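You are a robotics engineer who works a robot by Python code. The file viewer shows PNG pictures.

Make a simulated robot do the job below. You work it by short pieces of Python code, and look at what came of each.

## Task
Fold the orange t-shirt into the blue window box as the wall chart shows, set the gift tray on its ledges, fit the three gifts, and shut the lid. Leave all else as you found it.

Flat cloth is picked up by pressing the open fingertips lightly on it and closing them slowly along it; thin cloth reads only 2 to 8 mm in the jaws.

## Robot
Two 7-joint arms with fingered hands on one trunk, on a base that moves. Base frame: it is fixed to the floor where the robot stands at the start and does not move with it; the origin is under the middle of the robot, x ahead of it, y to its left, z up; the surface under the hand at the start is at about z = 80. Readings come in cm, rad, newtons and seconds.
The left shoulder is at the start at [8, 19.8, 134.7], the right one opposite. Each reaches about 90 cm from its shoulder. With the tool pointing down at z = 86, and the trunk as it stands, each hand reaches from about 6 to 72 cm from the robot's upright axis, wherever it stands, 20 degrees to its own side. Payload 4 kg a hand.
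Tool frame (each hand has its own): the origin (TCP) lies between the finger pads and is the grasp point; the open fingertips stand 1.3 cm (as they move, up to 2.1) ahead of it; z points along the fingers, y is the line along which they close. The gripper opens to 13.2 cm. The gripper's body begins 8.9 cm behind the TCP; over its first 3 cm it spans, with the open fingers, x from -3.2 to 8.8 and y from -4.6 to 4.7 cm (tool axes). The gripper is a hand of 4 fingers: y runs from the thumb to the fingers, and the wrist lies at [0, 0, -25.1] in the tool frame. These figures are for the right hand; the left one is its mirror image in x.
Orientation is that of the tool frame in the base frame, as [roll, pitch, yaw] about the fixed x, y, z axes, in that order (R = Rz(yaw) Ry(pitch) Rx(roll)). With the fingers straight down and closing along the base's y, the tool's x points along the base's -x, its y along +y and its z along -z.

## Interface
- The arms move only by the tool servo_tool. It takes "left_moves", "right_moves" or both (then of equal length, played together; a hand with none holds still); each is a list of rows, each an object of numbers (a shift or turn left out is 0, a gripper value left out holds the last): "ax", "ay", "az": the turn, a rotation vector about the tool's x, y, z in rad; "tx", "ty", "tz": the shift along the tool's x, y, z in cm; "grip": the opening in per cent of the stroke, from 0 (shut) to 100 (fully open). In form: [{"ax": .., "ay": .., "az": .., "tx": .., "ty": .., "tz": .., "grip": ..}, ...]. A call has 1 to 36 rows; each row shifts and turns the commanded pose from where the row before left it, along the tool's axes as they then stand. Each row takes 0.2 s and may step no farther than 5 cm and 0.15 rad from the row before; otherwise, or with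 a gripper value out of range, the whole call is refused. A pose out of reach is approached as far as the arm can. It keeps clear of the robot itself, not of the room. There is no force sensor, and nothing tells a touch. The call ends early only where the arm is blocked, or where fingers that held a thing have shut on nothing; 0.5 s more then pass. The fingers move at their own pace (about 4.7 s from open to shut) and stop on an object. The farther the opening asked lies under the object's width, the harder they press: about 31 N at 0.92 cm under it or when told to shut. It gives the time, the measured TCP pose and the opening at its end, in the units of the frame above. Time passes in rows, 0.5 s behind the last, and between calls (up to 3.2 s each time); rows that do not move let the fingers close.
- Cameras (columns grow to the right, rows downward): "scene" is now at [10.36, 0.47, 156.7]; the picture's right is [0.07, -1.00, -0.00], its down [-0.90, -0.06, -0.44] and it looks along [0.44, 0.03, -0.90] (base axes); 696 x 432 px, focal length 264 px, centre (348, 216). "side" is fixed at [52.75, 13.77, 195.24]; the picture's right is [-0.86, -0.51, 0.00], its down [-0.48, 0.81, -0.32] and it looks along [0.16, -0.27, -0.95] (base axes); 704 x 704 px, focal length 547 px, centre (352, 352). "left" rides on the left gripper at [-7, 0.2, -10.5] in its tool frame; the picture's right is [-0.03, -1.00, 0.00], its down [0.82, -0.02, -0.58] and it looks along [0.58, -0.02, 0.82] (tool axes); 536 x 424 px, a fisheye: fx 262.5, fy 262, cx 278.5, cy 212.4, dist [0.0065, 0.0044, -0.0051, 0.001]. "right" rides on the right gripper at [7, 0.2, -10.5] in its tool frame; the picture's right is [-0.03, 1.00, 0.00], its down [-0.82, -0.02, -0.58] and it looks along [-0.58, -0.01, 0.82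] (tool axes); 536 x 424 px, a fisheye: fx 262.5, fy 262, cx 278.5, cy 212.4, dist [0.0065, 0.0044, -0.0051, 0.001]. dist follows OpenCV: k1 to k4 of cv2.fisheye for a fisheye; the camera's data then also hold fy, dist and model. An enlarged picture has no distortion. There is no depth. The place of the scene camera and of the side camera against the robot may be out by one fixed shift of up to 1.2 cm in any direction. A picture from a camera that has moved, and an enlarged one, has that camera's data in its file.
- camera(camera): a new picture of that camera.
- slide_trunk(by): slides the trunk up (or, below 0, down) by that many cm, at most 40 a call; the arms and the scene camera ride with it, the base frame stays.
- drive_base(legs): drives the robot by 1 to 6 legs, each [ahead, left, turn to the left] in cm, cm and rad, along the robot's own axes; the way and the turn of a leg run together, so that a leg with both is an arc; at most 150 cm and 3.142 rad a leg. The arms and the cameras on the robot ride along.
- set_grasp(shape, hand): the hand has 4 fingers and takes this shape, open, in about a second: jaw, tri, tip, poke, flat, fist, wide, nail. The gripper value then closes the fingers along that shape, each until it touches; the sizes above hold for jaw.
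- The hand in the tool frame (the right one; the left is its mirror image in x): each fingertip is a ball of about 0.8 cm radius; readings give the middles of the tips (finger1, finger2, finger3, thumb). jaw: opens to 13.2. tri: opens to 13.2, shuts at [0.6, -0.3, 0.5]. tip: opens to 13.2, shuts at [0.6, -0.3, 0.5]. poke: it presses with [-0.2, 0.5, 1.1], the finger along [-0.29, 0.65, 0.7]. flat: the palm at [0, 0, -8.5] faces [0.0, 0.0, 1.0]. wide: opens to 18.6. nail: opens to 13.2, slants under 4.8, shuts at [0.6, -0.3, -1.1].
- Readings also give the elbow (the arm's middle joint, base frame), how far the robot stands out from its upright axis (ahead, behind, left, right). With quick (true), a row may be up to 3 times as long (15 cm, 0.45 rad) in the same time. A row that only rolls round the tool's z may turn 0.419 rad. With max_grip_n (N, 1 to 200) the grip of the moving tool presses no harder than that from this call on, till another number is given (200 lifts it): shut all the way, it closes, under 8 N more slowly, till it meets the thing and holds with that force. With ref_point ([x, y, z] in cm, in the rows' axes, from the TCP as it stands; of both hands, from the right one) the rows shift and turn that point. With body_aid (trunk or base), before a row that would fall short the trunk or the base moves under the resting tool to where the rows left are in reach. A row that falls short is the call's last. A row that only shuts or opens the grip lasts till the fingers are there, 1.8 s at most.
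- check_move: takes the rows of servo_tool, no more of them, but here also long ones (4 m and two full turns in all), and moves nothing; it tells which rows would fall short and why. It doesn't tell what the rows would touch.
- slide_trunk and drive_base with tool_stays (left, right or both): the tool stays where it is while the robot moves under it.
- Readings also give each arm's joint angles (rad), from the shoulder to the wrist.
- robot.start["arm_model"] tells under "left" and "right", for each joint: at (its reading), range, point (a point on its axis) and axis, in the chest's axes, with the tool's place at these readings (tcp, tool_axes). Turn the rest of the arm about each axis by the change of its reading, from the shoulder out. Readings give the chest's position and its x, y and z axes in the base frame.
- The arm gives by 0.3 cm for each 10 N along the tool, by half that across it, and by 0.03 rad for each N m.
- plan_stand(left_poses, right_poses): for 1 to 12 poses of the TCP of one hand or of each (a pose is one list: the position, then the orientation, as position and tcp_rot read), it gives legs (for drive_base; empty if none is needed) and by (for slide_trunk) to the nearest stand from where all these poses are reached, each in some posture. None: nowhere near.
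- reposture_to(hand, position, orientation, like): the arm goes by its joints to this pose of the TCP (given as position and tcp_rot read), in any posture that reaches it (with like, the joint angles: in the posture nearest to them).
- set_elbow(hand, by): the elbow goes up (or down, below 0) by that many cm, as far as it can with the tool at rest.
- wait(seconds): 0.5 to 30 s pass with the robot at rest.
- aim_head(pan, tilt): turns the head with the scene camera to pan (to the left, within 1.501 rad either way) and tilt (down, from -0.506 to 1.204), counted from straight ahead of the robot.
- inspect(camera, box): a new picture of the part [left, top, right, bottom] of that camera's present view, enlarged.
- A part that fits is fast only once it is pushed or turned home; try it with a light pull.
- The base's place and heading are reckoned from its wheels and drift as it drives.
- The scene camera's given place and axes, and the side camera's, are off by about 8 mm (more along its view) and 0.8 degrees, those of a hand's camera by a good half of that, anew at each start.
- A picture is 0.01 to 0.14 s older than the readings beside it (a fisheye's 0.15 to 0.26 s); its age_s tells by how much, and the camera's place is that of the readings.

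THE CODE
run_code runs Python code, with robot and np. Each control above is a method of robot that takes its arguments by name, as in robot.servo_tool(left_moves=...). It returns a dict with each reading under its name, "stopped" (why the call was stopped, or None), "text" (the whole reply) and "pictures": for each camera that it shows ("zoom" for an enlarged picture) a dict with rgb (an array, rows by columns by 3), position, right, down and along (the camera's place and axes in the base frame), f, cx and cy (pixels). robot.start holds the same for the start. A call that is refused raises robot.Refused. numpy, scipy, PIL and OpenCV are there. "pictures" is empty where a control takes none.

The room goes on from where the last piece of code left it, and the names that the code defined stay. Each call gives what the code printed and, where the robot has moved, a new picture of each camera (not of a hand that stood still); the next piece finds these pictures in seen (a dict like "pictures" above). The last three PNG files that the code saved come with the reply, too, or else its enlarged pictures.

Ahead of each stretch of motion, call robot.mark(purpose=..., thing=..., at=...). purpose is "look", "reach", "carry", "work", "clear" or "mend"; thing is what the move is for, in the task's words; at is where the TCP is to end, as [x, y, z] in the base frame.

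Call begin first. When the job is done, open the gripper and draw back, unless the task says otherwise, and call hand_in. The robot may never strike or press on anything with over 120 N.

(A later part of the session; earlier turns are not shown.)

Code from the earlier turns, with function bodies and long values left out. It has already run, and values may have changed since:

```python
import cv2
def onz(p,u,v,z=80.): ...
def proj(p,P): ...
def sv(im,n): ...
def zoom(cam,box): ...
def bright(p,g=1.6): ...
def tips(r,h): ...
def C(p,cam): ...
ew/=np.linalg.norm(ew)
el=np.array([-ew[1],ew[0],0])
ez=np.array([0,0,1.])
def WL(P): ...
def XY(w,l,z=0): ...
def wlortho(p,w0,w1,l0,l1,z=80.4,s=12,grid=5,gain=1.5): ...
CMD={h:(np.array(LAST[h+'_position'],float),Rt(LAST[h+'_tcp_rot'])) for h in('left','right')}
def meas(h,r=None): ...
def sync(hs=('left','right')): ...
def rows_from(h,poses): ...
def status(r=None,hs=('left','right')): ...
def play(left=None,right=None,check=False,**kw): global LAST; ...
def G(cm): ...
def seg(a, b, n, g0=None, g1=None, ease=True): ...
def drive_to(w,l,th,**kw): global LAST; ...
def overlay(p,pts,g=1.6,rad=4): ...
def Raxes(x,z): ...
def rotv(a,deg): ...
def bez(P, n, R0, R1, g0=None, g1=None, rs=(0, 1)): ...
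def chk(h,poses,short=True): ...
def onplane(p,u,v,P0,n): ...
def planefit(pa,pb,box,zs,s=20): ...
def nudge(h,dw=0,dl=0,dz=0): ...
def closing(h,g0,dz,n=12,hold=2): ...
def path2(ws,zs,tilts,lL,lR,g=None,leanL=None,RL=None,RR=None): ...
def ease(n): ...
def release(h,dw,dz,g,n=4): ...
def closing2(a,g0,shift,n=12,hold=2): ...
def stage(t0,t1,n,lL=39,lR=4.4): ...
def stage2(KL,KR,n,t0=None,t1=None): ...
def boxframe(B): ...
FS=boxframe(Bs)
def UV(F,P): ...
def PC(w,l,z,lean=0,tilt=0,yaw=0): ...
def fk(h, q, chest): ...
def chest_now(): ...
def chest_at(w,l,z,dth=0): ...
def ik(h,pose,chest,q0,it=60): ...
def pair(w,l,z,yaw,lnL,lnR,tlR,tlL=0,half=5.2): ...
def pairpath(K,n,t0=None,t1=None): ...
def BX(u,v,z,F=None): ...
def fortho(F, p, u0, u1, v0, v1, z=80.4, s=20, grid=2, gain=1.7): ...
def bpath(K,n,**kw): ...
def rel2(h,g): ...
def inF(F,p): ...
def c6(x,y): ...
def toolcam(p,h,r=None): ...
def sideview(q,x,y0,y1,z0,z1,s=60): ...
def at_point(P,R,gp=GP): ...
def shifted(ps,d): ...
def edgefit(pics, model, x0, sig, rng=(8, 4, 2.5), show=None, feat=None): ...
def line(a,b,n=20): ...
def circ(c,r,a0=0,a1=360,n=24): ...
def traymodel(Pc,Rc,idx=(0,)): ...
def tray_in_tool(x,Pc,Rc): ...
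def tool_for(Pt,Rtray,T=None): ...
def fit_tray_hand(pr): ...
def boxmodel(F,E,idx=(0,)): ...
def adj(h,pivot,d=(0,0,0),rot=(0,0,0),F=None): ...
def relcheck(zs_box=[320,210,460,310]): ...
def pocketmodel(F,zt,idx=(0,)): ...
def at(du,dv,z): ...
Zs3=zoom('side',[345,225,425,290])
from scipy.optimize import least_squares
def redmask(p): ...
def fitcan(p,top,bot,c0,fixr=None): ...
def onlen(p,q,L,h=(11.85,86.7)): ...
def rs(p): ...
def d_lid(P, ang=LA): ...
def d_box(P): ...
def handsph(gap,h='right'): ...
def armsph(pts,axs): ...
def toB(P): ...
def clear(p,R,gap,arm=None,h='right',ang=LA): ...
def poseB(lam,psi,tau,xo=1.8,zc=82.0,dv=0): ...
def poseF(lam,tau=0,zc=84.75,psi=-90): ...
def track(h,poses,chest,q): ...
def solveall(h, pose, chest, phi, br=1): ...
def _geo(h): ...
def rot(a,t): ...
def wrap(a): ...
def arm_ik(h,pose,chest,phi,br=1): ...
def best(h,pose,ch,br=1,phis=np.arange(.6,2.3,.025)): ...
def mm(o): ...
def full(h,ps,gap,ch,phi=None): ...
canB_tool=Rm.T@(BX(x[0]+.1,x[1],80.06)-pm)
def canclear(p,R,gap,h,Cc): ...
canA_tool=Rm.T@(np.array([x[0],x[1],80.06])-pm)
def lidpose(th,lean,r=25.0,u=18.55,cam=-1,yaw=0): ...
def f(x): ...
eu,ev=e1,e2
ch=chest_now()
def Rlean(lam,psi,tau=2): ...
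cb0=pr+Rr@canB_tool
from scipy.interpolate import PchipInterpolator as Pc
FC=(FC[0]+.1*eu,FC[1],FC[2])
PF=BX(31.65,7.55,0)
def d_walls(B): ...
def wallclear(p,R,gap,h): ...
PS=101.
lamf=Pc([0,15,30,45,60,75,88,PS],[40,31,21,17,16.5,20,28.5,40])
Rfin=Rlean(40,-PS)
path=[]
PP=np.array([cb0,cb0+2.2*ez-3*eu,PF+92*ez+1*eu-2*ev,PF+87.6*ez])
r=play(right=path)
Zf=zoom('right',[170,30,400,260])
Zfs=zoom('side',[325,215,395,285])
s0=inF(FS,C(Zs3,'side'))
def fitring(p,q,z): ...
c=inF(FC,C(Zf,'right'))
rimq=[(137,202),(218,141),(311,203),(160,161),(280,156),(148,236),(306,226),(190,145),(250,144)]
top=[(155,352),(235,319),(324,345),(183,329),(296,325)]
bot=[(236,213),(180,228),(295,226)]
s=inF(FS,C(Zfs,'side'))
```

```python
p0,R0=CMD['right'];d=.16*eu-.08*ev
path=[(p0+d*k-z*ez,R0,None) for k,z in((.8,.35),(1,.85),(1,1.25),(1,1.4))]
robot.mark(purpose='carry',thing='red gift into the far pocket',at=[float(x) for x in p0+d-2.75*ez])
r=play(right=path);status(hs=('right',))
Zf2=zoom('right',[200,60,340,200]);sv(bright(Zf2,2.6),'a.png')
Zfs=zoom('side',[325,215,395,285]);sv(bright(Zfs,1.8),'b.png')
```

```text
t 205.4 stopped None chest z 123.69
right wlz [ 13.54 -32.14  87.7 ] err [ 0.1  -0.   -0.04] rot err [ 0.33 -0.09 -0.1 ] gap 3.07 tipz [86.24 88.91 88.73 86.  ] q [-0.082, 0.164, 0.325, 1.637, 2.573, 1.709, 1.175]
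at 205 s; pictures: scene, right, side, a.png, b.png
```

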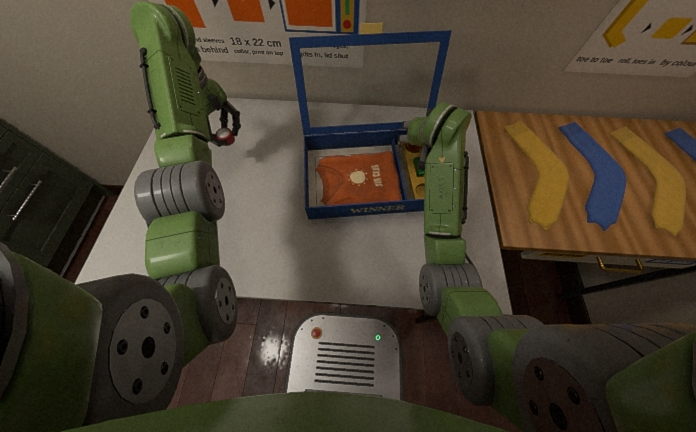

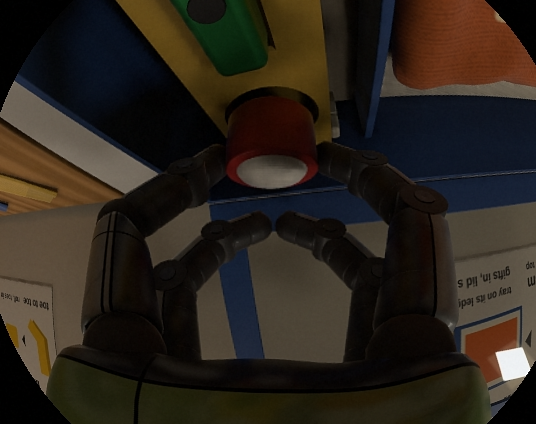

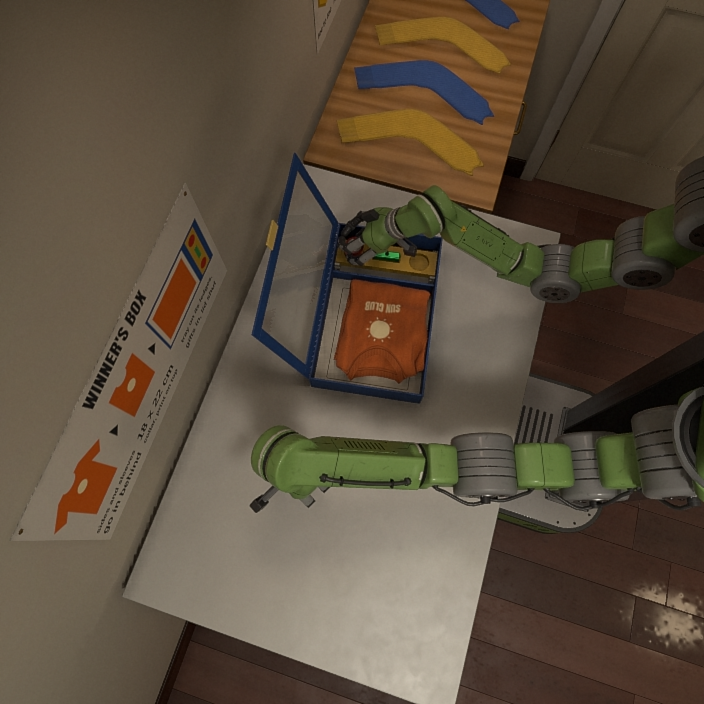

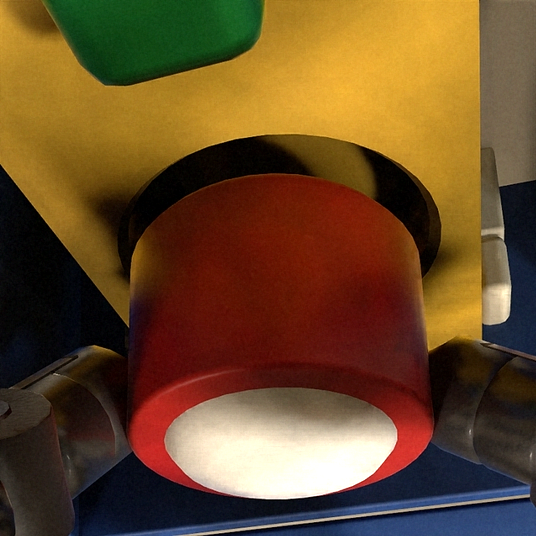

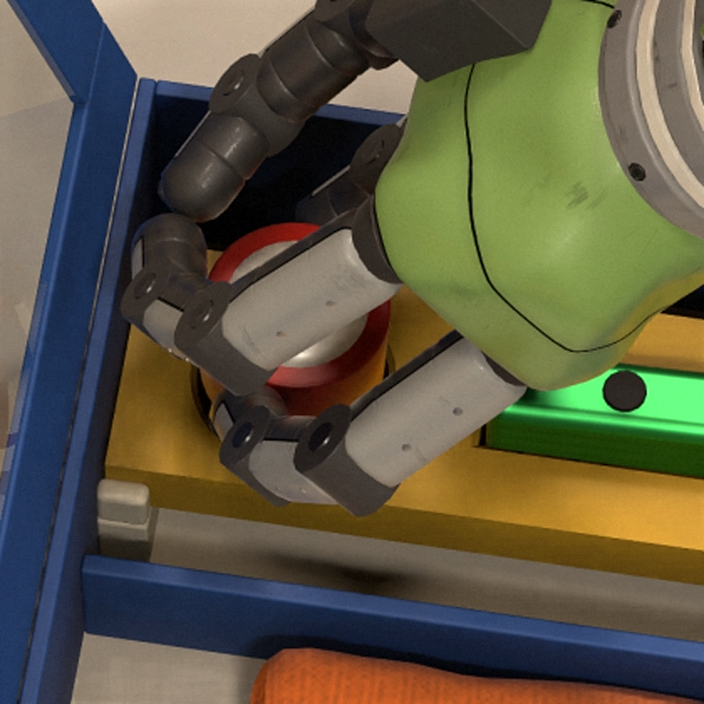

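```python
p0,R0=CMD['right'];d=-.03*eu
path=[(p0+d-z*ez,R0,None) for z in(.3,.7,1.05,1.28)]
r=play(right=path);status(hs=('right',))
Zf2=zoom('right',[200,60,340,200]);sv(bright(Zf2,2.6),'a.png')
Zfs=zoom('side',[325,215,395,285]);sv(bright(Zfs,1.8),'b.png')
```

```text
t 206.5 stopped None chest z 123.69
right wlz [ 13.55 -32.09  86.48] err [0.12 0.02 0.02] rot err [ 0.34 -0.2  -0.1 ] gap 3.08 tipz [85.02 87.69 87.51 84.78] q [-0.084, 0.157, 0.305, 1.628, 2.59, 1.663, 1.197]
at 207 s; pictures: scene, right, side, a.png, b.png
```

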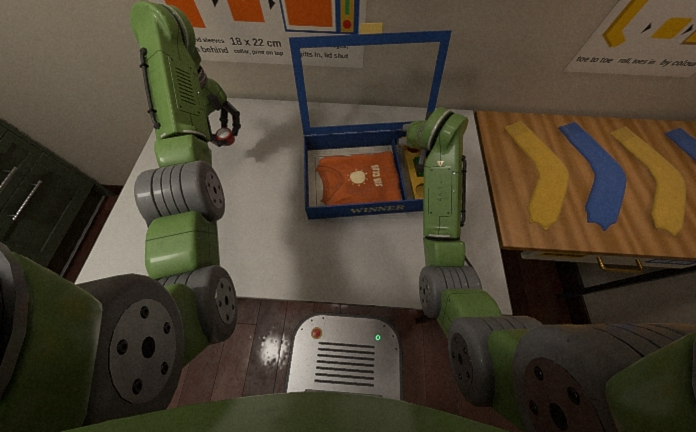

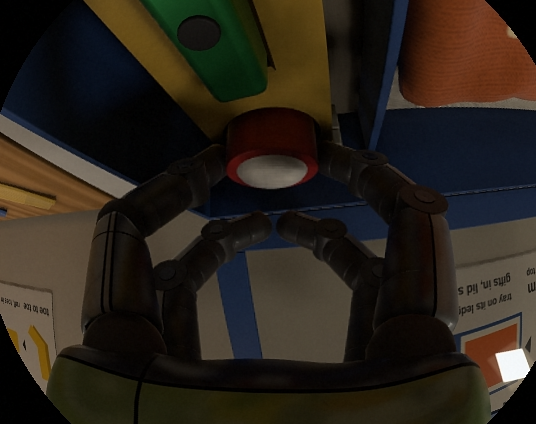

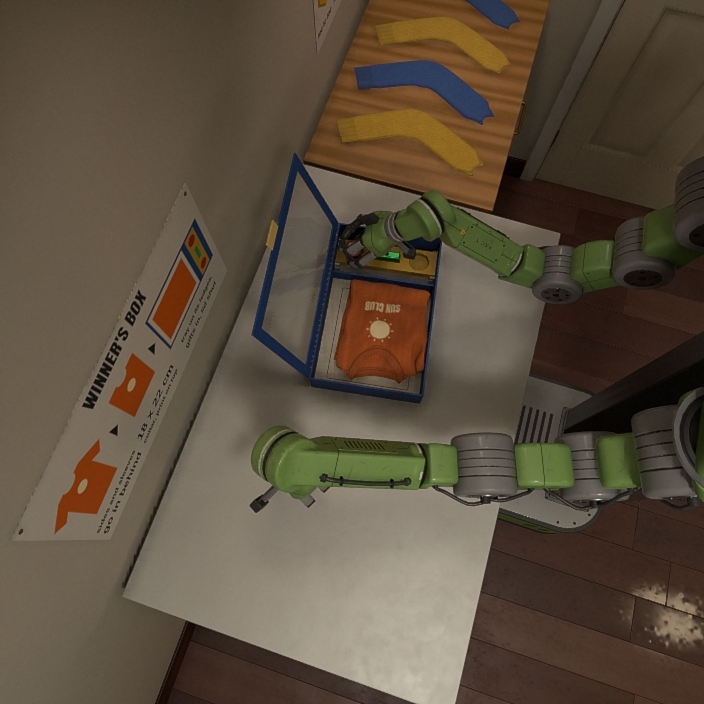

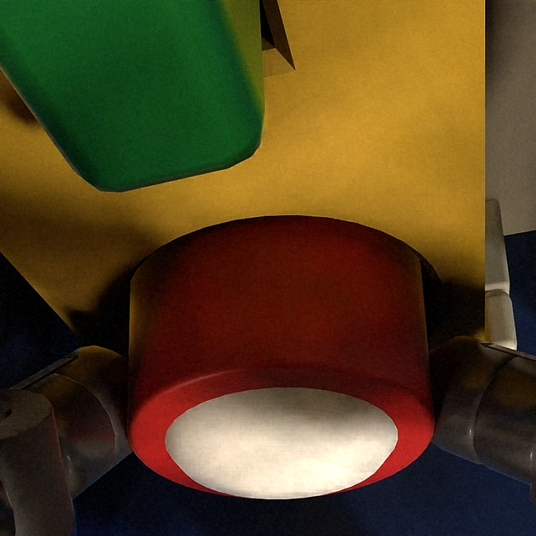

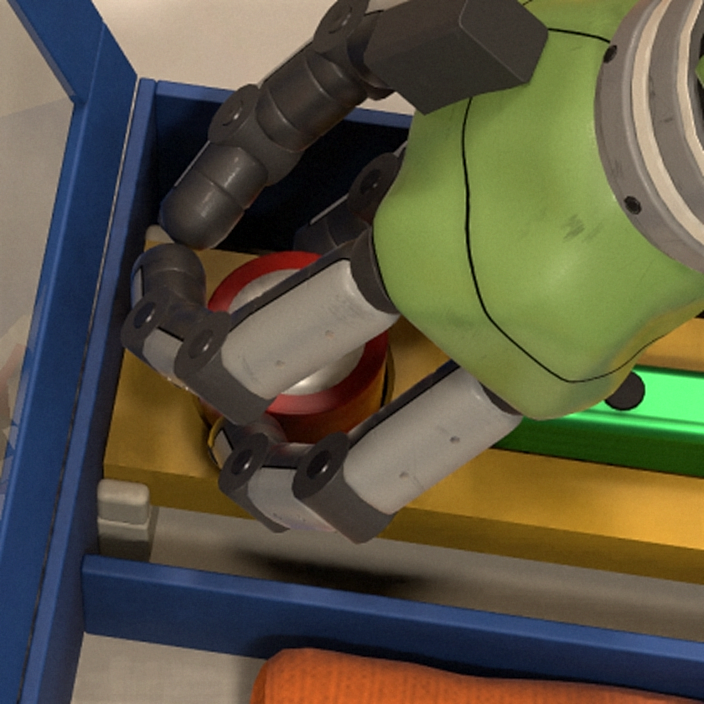

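```python
p0,R0=CMD['right'];p1=p0-.08*eu-.12*ev+.1*ez
path=[(p0,R0,G(3.9)),(p1,R0,G(4.7)),(p1,R0,G(4.7))]+[(p1+z*ez-b*ev-a_*eu,R0,G(4.7)) for z,b,a_ in((.6,.05,0),(1.6,.3,.03),(3,.7,.05),(4.5,1.2,0))]
print([round(float(wallclear(p,R,4.7,'right')),2) for p,R,_ in path])
robot.mark(purpose='clear',thing='red gift in the far pocket',at=[float(x) for x in path[-1][0]])
r=play(right=path);status(hs=('right',))
Zf3=zoom('right',[180,0,360,180]);sv(bright(Zf3,2.4),'a.png')
Zfs=zoom('side',[325,215,395,285]);sv(bright(Zfs,1.8),'b.png')
```

```text
[-0.14, -0.04, -0.04, 0.2, 0.67, 1.59, 2.59]
t 209.0 stopped None chest z 123.69
right wlz [ 12.17 -32.18  91.04] err [ 0.05  0.04 -0.02] rot err [ 0.34 -0.2  -0.1 ] gap 4.64 tipz [89.64 91.96 91.68 89.44] q [-0.084, 0.136, 0.398, 1.696, 2.506, 1.85, 1.107]
at 209 s; pictures: scene, right, side, a.png, b.png
```

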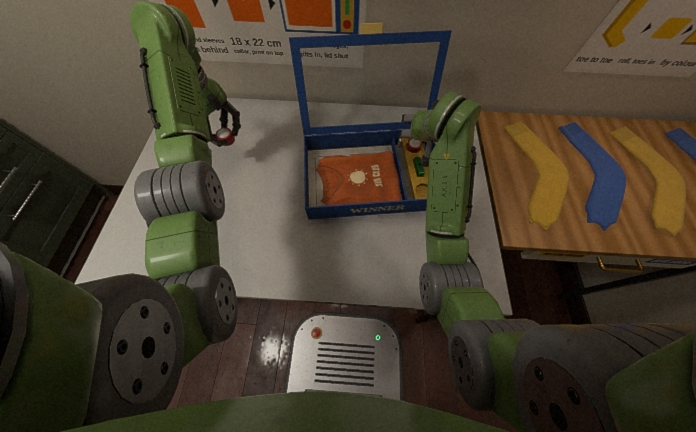

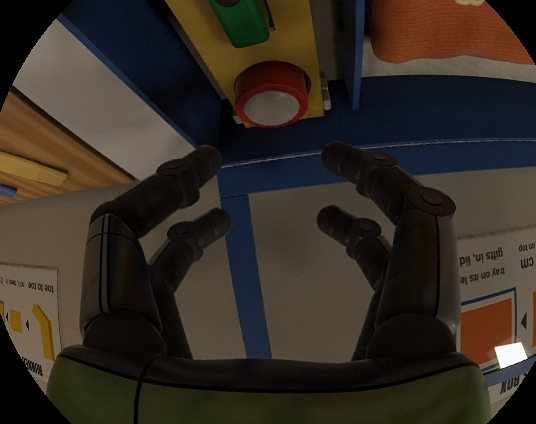

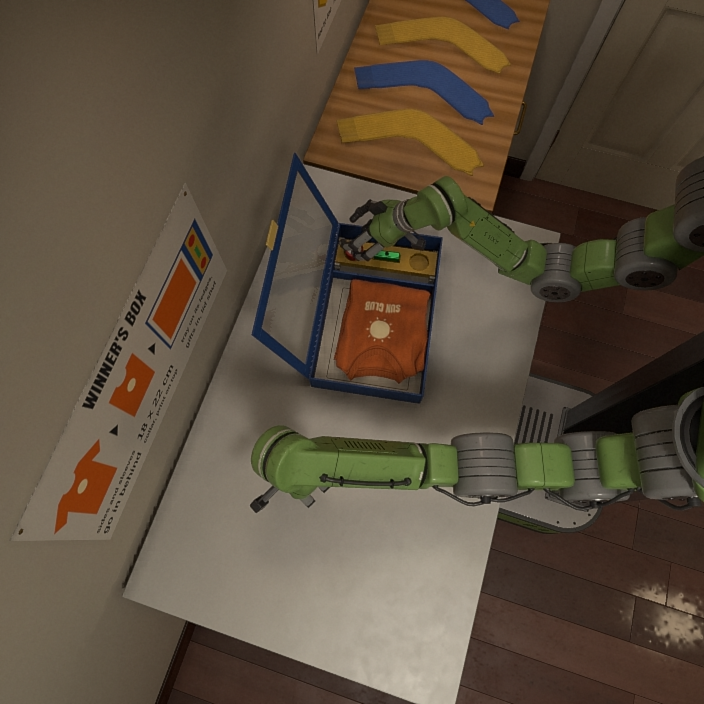

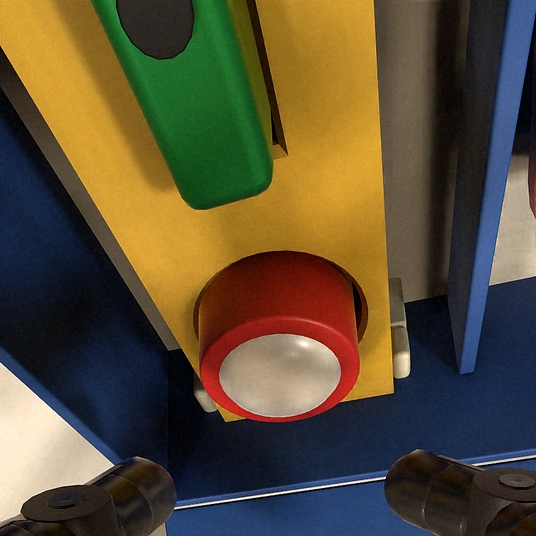

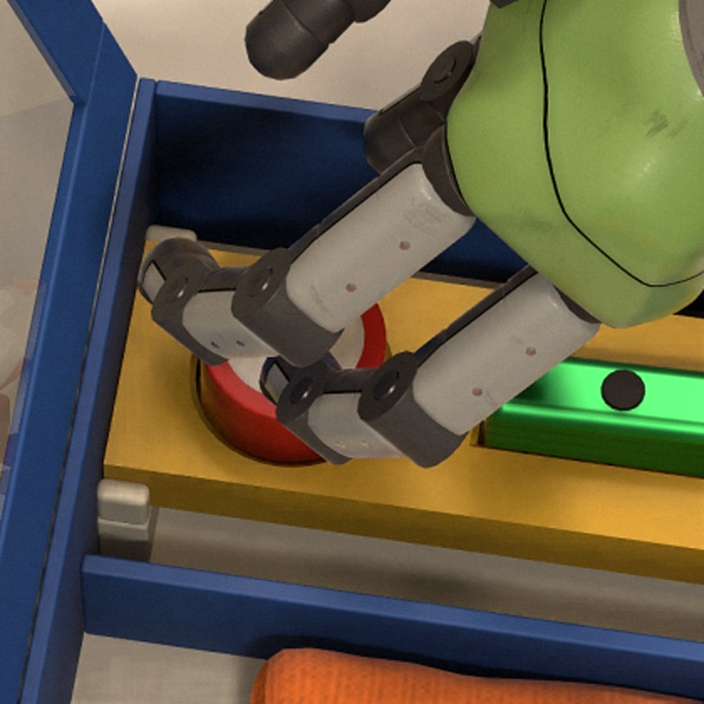

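```python
ch=chest_now();p0,R0=CMD['right']
pw=XY(7,-57,99);Rw=rotv(ez,-28)@rotv(eu,22)@Raxes(eu,-ez)
print(best('right',(pw,Rw),ch))
NR=13
Rp_=bez([p0,p0+4*ez-1.5*ev,pw+8*el,pw],NR,R0,Rw,G(4.7),G(4.0))
pl,Rl=CMD['left'];RN=Raxes(-ev,-ez);PN=BX(31.72,-7.6,0)
hov=PN+85.6*ez-RN@canA_tool
Lp=bez([pl,pl-7*ew-14*el+1*ez,hov+6*ez-12*eu,hov+5*ez,hov+1.2*ez],21,Rl,RN)+[(hov+.4*ez,RN,None),(hov,RN,None)]
Lp=[(pl,Rl,None)]*2+Lp;Rp_=Rp_+[(pw,Rw,None)]*(len(Lp)-NR)
for (p,R,_),(p2,R2,_) in list(zip(Lp,Rp_))[::2]:
    cb=p+R@canA_tool;print(UV(FC,cb),round(float(clear(p,R,2.3,h='left')['lid']),1),round(float(wallclear(p,R,2.3,'left')),1),mm(best('left',(p,R),ch)),'| R',round(float(clear(p2,R2,4.7)['lid']),1),round(float(clear(p2,R2,4.7)['box']),1),mm(best('right',(p2,R2),ch)))
print(max(np.linalg.norm([r_['tx'],r_['ty'],r_['tz']]) for r_ in rows_from('left',Lp)),max(np.linalg.norm([r_['ax'],r_['ay'],r_['az']]) for r_ in rows_from('right',Rp_)))
r=play(left=Lp,right=Rp_,check=True)
```

```text
(np.float64(0.4906964265431608), array([ 0.41,  0.16,  1.17,  0.9 ,  2.31,  2.33, -0.92]))
[-20.25   9.18  89.44] 14.9 4.0 (0.37, 1.93) | R 3.6 2.6 (0.39, 2.28)
[-18.8    8.2   89.55] 13.7 4.2 (0.37, 1.93) | R 5.3 3.9 (0.4, 2.28)
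[-14.44   5.7   89.84] 10.8 5.3 (0.26, 1.98) | R 7.5 5.7 (0.41, 2.28)
[-8.14  2.74 90.18] 8.5 7.4 (0.18, 2.0) | R 11.2 8.1 (0.44, 2.28)
[-0.33 -0.28 90.48] 9.7 9.6 (0.13, 2.03) | R 15.7 12.0 (0.51, 2.28)
[ 8.1  -2.97 90.65] 11.5 7.6 (0.13, 2.03) | R 19.8 15.6 (0.49, 2.25)
[16.08 -5.06 90.58] 13.2 6.3 (0.2, 2.0) | R 21.9 18.0 (0.49, 2.23)
[22.71 -6.45 90.21] 14.1 5.4 (0.34, 1.93) | R 21.9 18.0 (0.49, 2.23)
[27.44 -7.2  89.54] 14.5 4.5 (0.37, 1.93) | R 21.9 18.0 (0.49, 2.23)
[30.23 -7.51 88.64] 14.5 3.6 (0.42, 1.9) | R 21.9 18.0 (0.49, 2.23)
[31.46 -7.59 87.66] 14.2 2.8 (0.47, 1.88) | R 21.9 18.0 (0.49, 2.23)
[31.72 -7.6  86.8 ] 14.0 2.2 (0.47, 1.88) | R 21.9 18.0 (0.49, 2.23)
[31.72 -7.6  85.6 ] 13.6 1.5 (0.52, 1.85) | R 21.9 18.0 (0.49, 2.23)
4.430916605242205 0.13164174159974065
every row is in reach
left fingertips at the last pose, as now bent (base frame): [[70.5, -41.7, 87.6], [67.2, -43.0, 87.6], [68.6, -46.5, 87.6], [71.9, -45.1, 87.6]]
right fingertips at the last pose, as now bent (base frame): [[81.2, -65.7, 97.3], [81.6, -62.1, 97.3], [87.3, -62.7, 99.6], [86.9, -66.3, 99.6]]
at 209 s; pictures: scene, side
```

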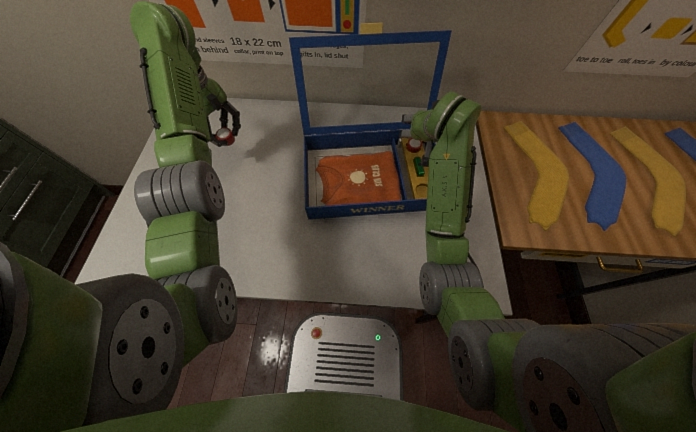

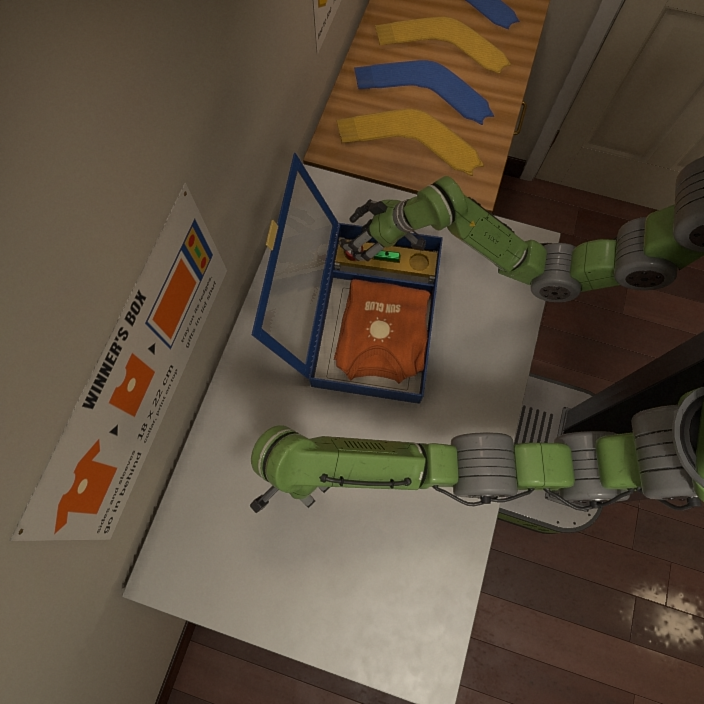

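```python
robot.mark(purpose='carry',thing='red gift into the near pocket',at=[float(x) for x in hov])
r=play(left=Lp,right=Rp_);status();print(r['left_fingertips'])
Zn=zoom('left',[190,100,370,280]);sv(bright(Zn,2.0),'a.png')
Zns=zoom('side',[385,225,455,295]);sv(bright(Zns,1.8),'b.png')
```

```text
t 215.1 stopped None chest z 124.06
left wlz [ -2.55 -34.18  88.07] err [ 0.02  0.05 -0.07] rot err [-0.38  0.09  0.14] gap 2.25 tipz [87.5  87.62 87.59 87.62] q [-0.735, 0.534, 0.824, 0.456, 2.323, 2.274, -1.501]
right wlz [  7.11 -57.    98.93] err [ 0.11  0.   -0.07] rot err [0.14 0.18 0.02] gap 4.08 tipz [97.39 97.39 99.45 99.58] q [0.401, 0.295, 0.834, 1.203, 2.155, 2.539, -1.066]
[[-1.72, 1.87, 0.55], [1.81, 1.9, 0.45], [1.82, -1.77, 0.5], [-1.83, -1.83, 0.45]]
at 215 s; pictures: scene, right, left, side, a.png, b.png
```

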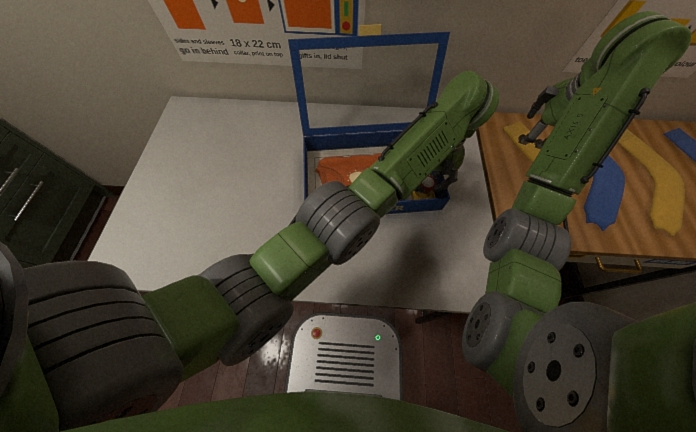

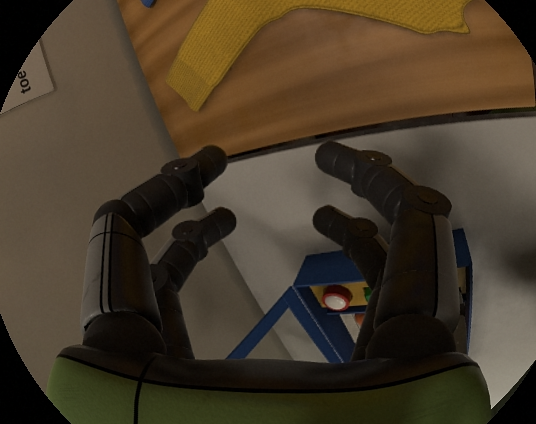

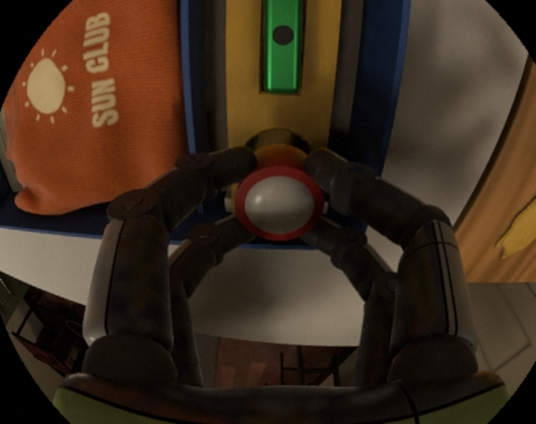

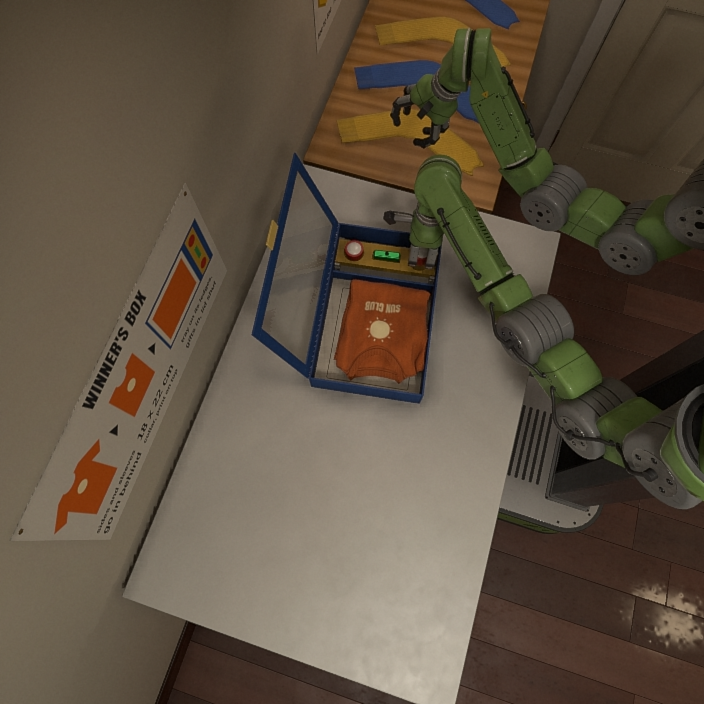

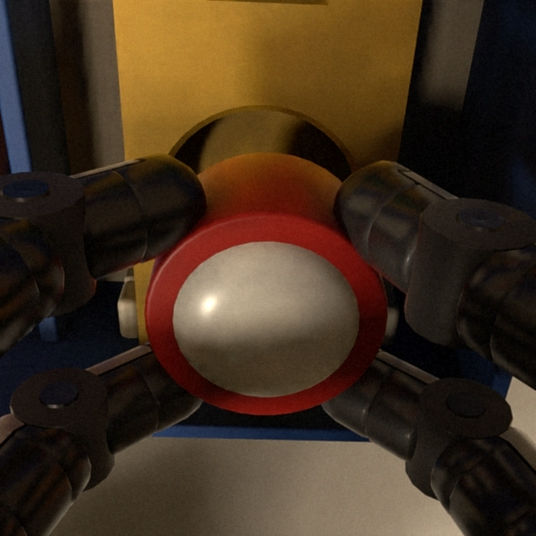

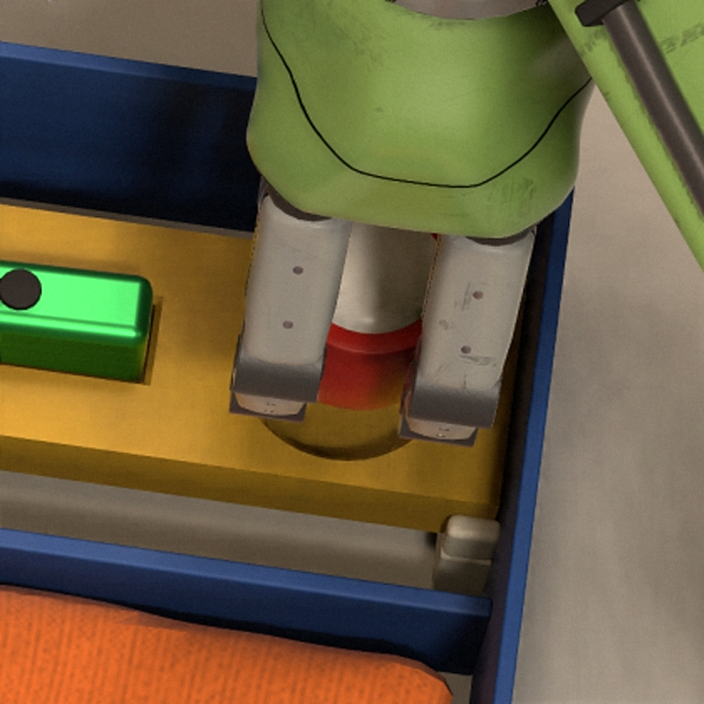

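```python
c=inF(FC,C(Zn,'left'))
rimq=[(258,105),(170,152),(350,160),(210,118),(305,118),(330,137),(188,134)]
for z in(83.97,84.1):
    X=np.array([onz(c,*a_,z) for a_ in rimq]);s=least_squares(lambda x:np.hypot(X[:,0]-x[0],X[:,1]-x[1])-2.32,[31.7,-7.6]);print(z,fitring(c,rimq,z),s.x)
    print('  tray edges',onz(c,113,5,z),onz(c,124,170,z),onz(c,422,5,z),onz(c,402,160,z))
zt=meas('left')[0][2]+.08
print('can top',fitring(c,[(146,312),(268,213),(387,318),(266,414),(180,243),(355,246)],zt),'bottom',onz(c,270,153,zt-2.62),UV(FC,meas('left')[0]+meas('left')[1]@canA_tool))
s=inF(FS,C(Zns,'side'));print('side rim',[onz(s,*a_,83.97) for a_ in[(345,460),(270,428),(400,450),(300,450)]],'can bottom',[onz(s,*a_,zt-2.62) for a_ in[(355,410),(320,403),(398,405)]])
X=np.array([onz(s,*a_,83.97) for a_ in[(345,460),(270,428),(400,450),(300,450)]]);print(least_squares(lambda x:np.hypot(X[:,0]-x[0],X[:,1]-x[1])-2.3,[31.7,-7.6]).x)
X=np.array([onz(s,*a_,zt) for a_ in[(328,346),(370,354),(416,344)]]);print(least_squares(lambda x:np.hypot(X[:,0]-x[0],X[:,1]-x[1])-2.09,[31.7,-7.6]).x)
print('fingers (side)',onz(s,268,407,89.3),onz(s,441,432,89.3))
```

```text
83.97 (array([31.47, -7.43,  2.23]), np.float64(0.03480970529013572)) [31.47 -7.54]
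  tray edges [28.66 -3.38 83.97] [28.59 -6.62 83.97] [34.44 -3.22 83.97] [34.5  -6.24 83.97]
84.1 (array([31.47, -7.37,  2.21]), np.float64(0.03449412122050166)) [31.47 -7.5 ]
  tray edges [28.69 -3.36 84.1 ] [28.62 -6.56 84.1 ] [34.42 -3.2  84.1 ] [34.47 -6.19 84.1 ]
can top (array([31.63, -7.66,  2.1 ]), np.float64(0.009974898946220723)) bottom [31.66 -5.57 85.53] [31.69 -7.58 85.53]
side rim [array([29.31, -7.75, 83.97]), array([29.84, -5.99, 83.97]), array([29.75, -8.94, 83.97]), array([29.4 , -6.72, 83.97])] can bottom [array([29.75, -7.74, 85.53]), array([29.8 , -6.95, 85.53]), array([30.03, -8.66, 85.53])]
[31.57 -7.51]
[31.81 -7.43]
fingers (side) [27.52 -5.68 89.3 ] [27.5  -9.41 89.3 ]
at 215 s; pictures: none, as the robot has not moved
```

```python
p0,R0=CMD['left'];d=-.17*eu+.05*ev
path=[(p0+d*k-z*ez,R0,None) for k,z in((.8,.35),(1,.85),(1,1.2),(1,1.35))]
robot.mark(purpose='carry',thing='red gift into the near pocket',at=[float(x) for x in p0+d-2.7*ez])
r=play(left=path);status(hs=('left',))
Zn=zoom('left',[220,110,340,230]);sv(bright(Zn,2.4),'a.png')
Zns=zoom('side',[395,235,445,285]);sv(bright(Zns,1.8),'b.png')
```

```text
t 216.3 stopped None chest z 124.06
left wlz [ -2.46 -34.    86.75] err [ 0.09  0.05 -0.04] rot err [-0.38  0.09  0.14] gap 2.26 tipz [86.18 86.3  86.27 86.3 ] q [-0.731, 0.525, 0.794, 0.471, 2.344, 2.239, -1.482]
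at 216 s; pictures: scene, left, side, a.png, b.png
```

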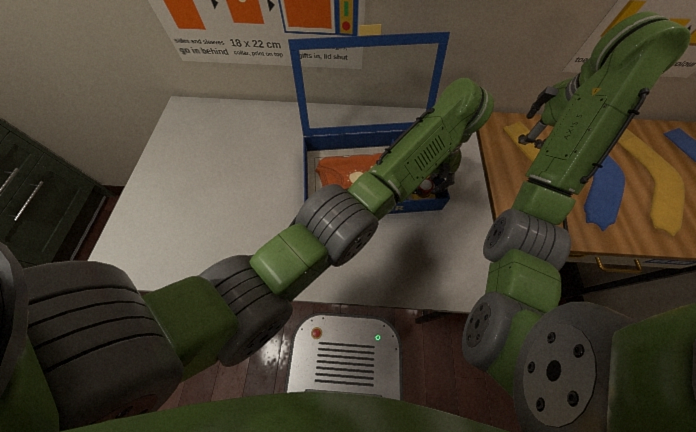

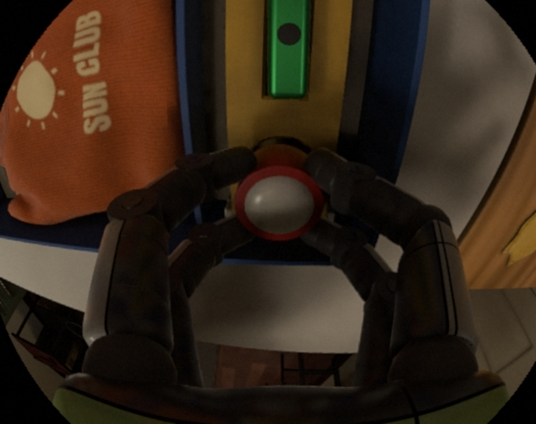

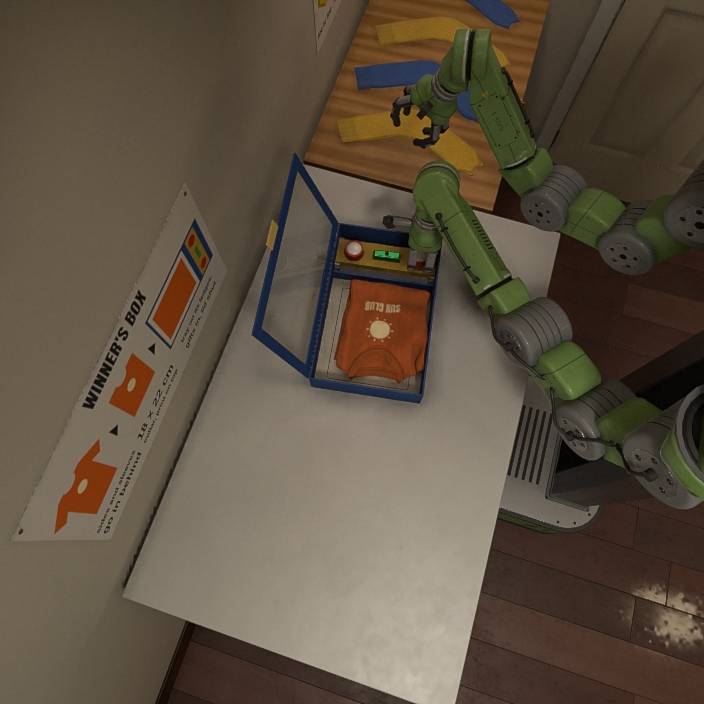

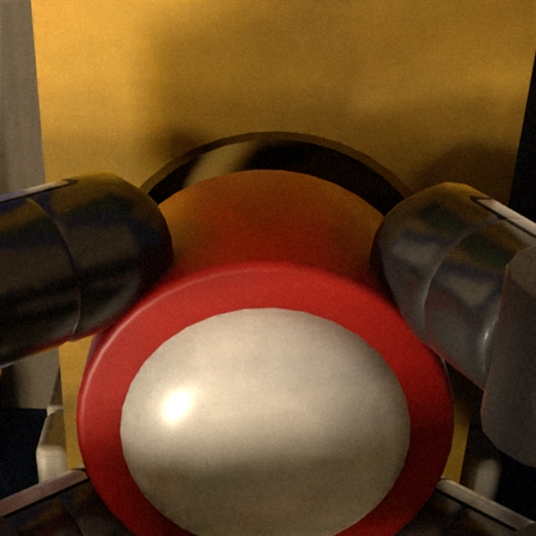

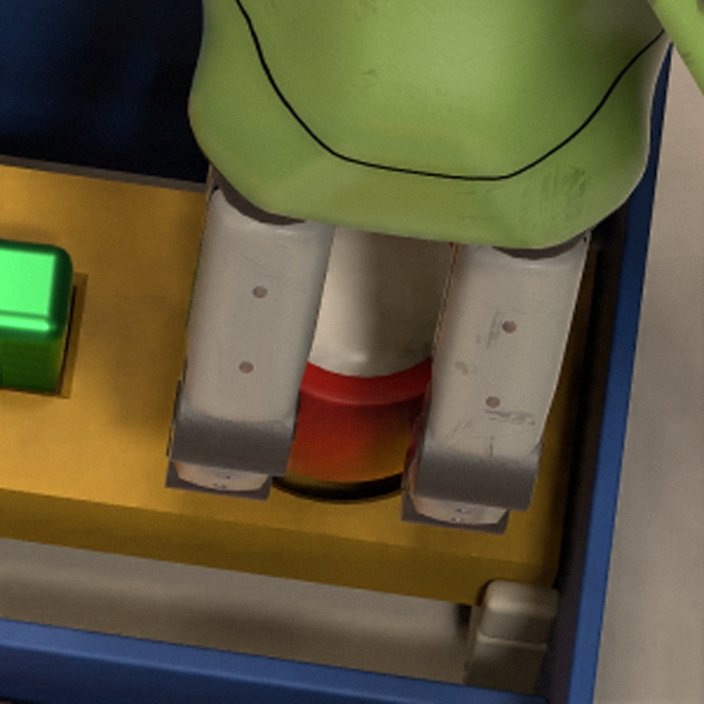

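```python
p0,R0=CMD['left']
path=[(p0-z*ez,R0,None) for z in(.3,.75,1.15,1.38)]
r=play(left=path);status(hs=('left',))
ez_=meas('left')[0][2]-CMD['left'][0][2]
Zn=zoom('left',[200,110,360,270]);sv(bright(Zn,2.4),'a.png')
if ez_<.15 and not r['stopped']:
    p1=CMD['left'][0]
    path=[(p1,R0,G(3.0)),(p1,R0,G(3.7)),(p1+.1*ez,R0,G(3.7))]+[(p1+z*ez,R0,G(3.7)) for z in(.7,1.8,3.2,4.6)]
    robot.mark(purpose='clear',thing='red gift in the near pocket',at=[float(x) for x in path[-1][0]])
    r=play(left=path);status(hs=('left',))
    Zn2=zoom('left',[190,60,370,240]);sv(bright(Zn2,2.2),'b.png')
    Zns=zoom('side',[335,215,445,295]);sv(bright(Zns,1.8),'c.png')
```

```text
t 217.6 stopped None chest z 124.06
left wlz [ -2.51 -33.96  85.3 ] err [ 0.04  0.09 -0.11] rot err [-0.38  0.09  0.14] gap 2.25 tipz [84.73 84.85 84.82 84.85] q [-0.733, 0.52, 0.761, 0.487, 2.368, 2.201, -1.457]
t 220.4 stopped None chest z 124.05
left wlz [ -2.49 -34.02  89.93] err [ 0.06  0.03 -0.08] rot err [0.04 0.14 0.14] gap 3.69 tipz [89.47 89.45 89.4  89.4 ] q [-0.735, 0.546, 0.864, 0.429, 2.279, 2.33, -1.539]
at 220 s; pictures: scene, left, side, a.png, b.png, c.png
```

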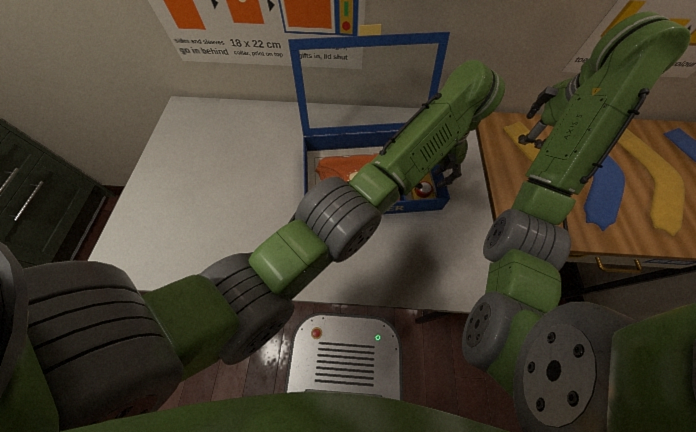

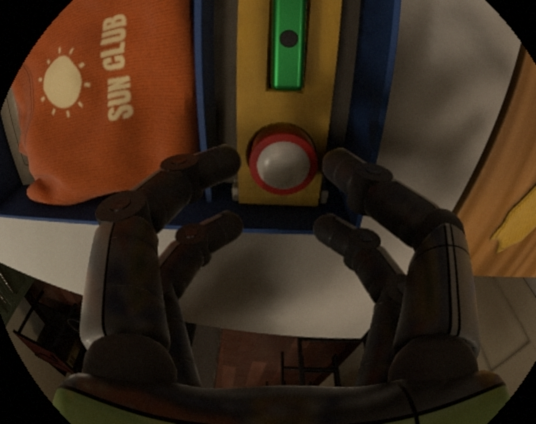

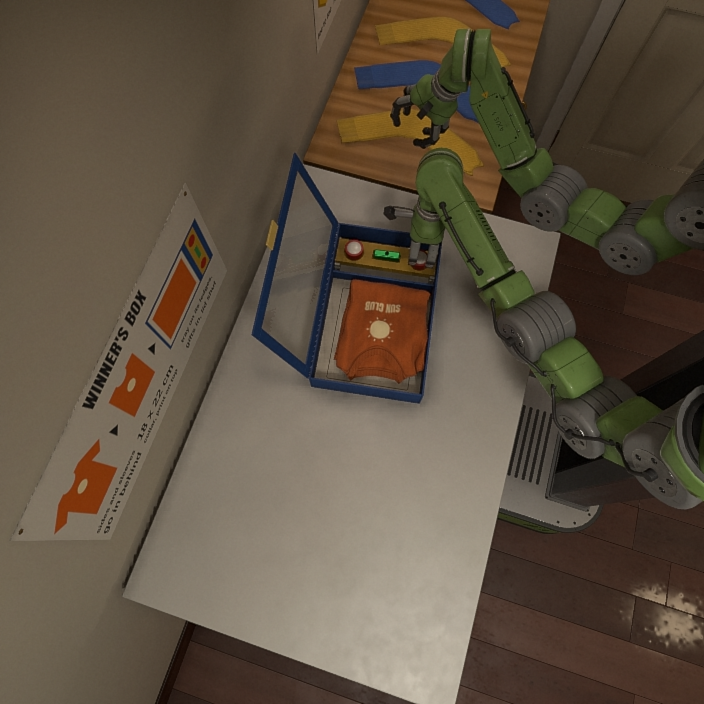

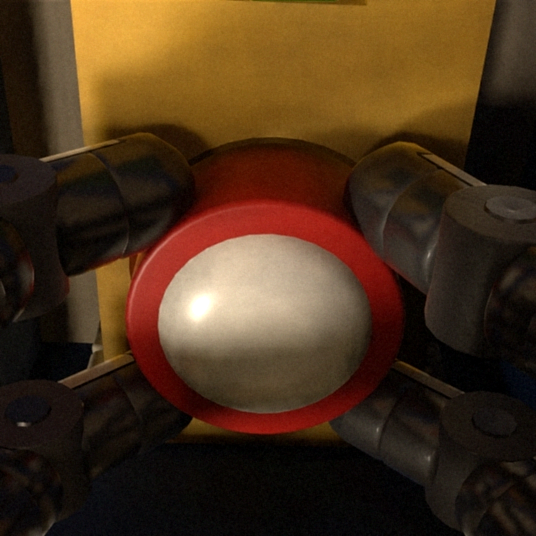

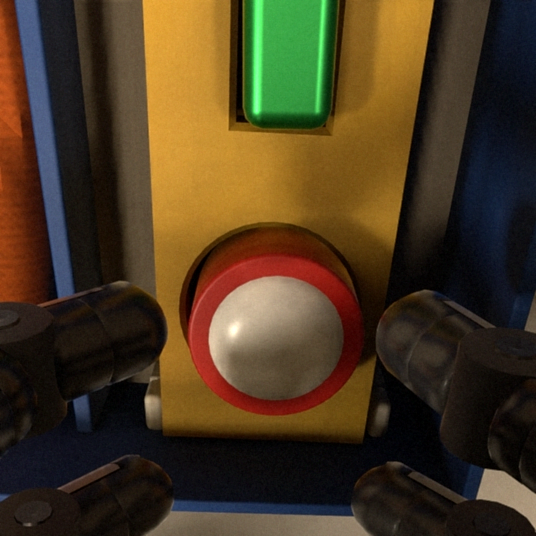

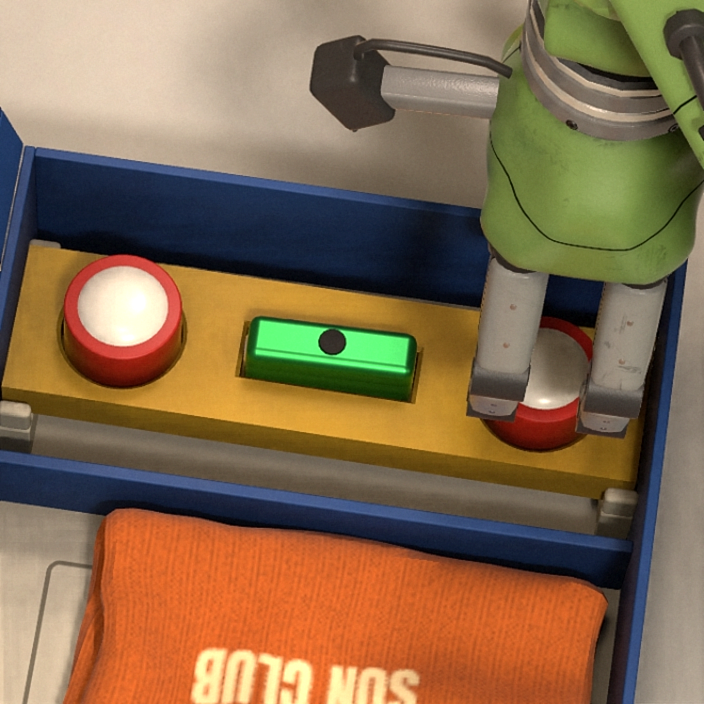

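```python
p0,R0=CMD['left'];pe=XY(-8,13,92);Re=rotv(ez,35)@Raxes(-ew,-ez)
path=bez([p0,p0+2.5*ez+5*el,pe+1*ez-12*el,pe],16,R0,Re,G(3.7),G(8))
print([round(float(clear(p,R,g*.132,h='left')['box']),1) for p,R,g in path],max(np.linalg.norm([r_['tx'],r_['ty'],r_['tz']]) for r_ in rows_from('left',path)))
r=play(left=path,check=True)
if 'every row' in r['text']:
    robot.mark(purpose='clear',thing='box',at=[float(x) for x in pe])
    r=play(left=path);status()
    Zall=zoom('side',[295,215,485,405]);sv(bright(Zall,1.5),'a.png')
    Zch=zoom('side',[10,180,250,560]);sv(np.ascontiguousarray(np.rot90(bright(Zch,1.4),-1)),'b.png')
    Zsc=zoom('scene',[290,115,470,225]);sv(bright(Zsc,1.8),'c.png')
```

```text
[2.3, 2.6, 3.0, 3.3, 3.7, 4.0, 4.2, 4.4, 4.5, 4.5, 4.5, 4.8, 6.3, 8.2, 9.7, 10.8] 4.591741233669651
left hand would fall short: row 11, 13 (row 11: joint 3, 6 at its end (1 is at the shoulder); short by 3.2 cm and 0.017 rad; the last pose is in reach with the trunk moved by 5.0 cm; with body_aid the robot looks for a place from which the rows are in reach)
left fingertips at the last pose, as now bent (base frame): [[53.0, 3.7, 91.4], [50.6, 1.1, 91.4], [54.4, -2.4, 91.4], [57.0, 0.3, 91.4]]
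at 220 s; pictures: scene, side
```

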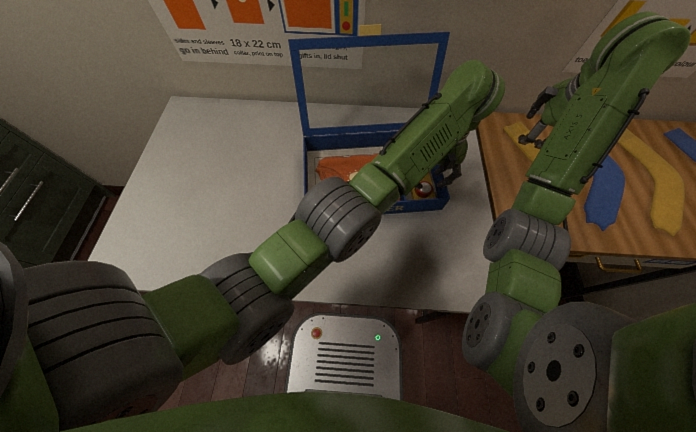

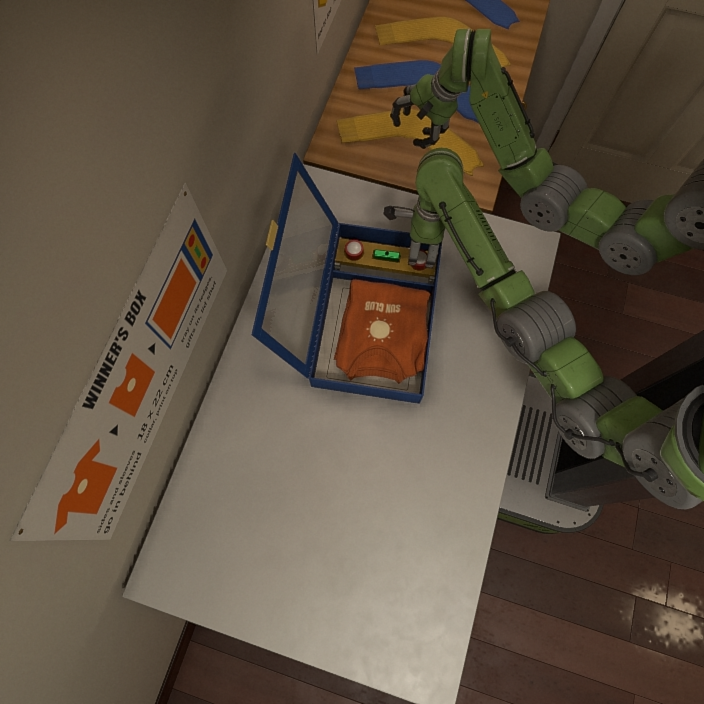

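```python
Zall=zoom('side',[300,265,450,415]);sv(bright(Zall,1.5),'a.png')
Zch=zoom('side',[10,180,250,560]);sv(np.ascontiguousarray(np.rot90(bright(Zch,1.4),-1)),'b.png')
s=inF(FS,C(Zall,'side'))
us=np.arange(-2,30,.04);vs=np.arange(14,-14,-.04);U,V=np.meshgrid(us,vs);Pp=np.stack([U.ravel(),V.ravel(),np.full(U.size,81.6)],1);uv=proj(s,Pp).astype(np.float32)
im=cv2.remap(bright(Zall,1.6),uv[:,0].reshape(U.shape),uv[:,1].reshape(U.shape),cv2.INTER_LINEAR)
for k in range(0,30,2): cv2.line(im,(int((k+2)/.04),0),(int((k+2)/.04),12),(255,255,255),1);cv2.putText(im,str(k),(int((k+2)/.04)-6,26),0,.4,(255,255,255))
for k in range(-12,13,2): cv2.line(im,(0,int((14-k)/.04)),(12,int((14-k)/.04)),(255,255,255),1);cv2.putText(im,str(k),(14,int((14-k)/.04)+4),0,.4,(255,255,255))
sv(im,'c.png')
```

```text
at 220 s; pictures: a.png, b.png, c.png
```

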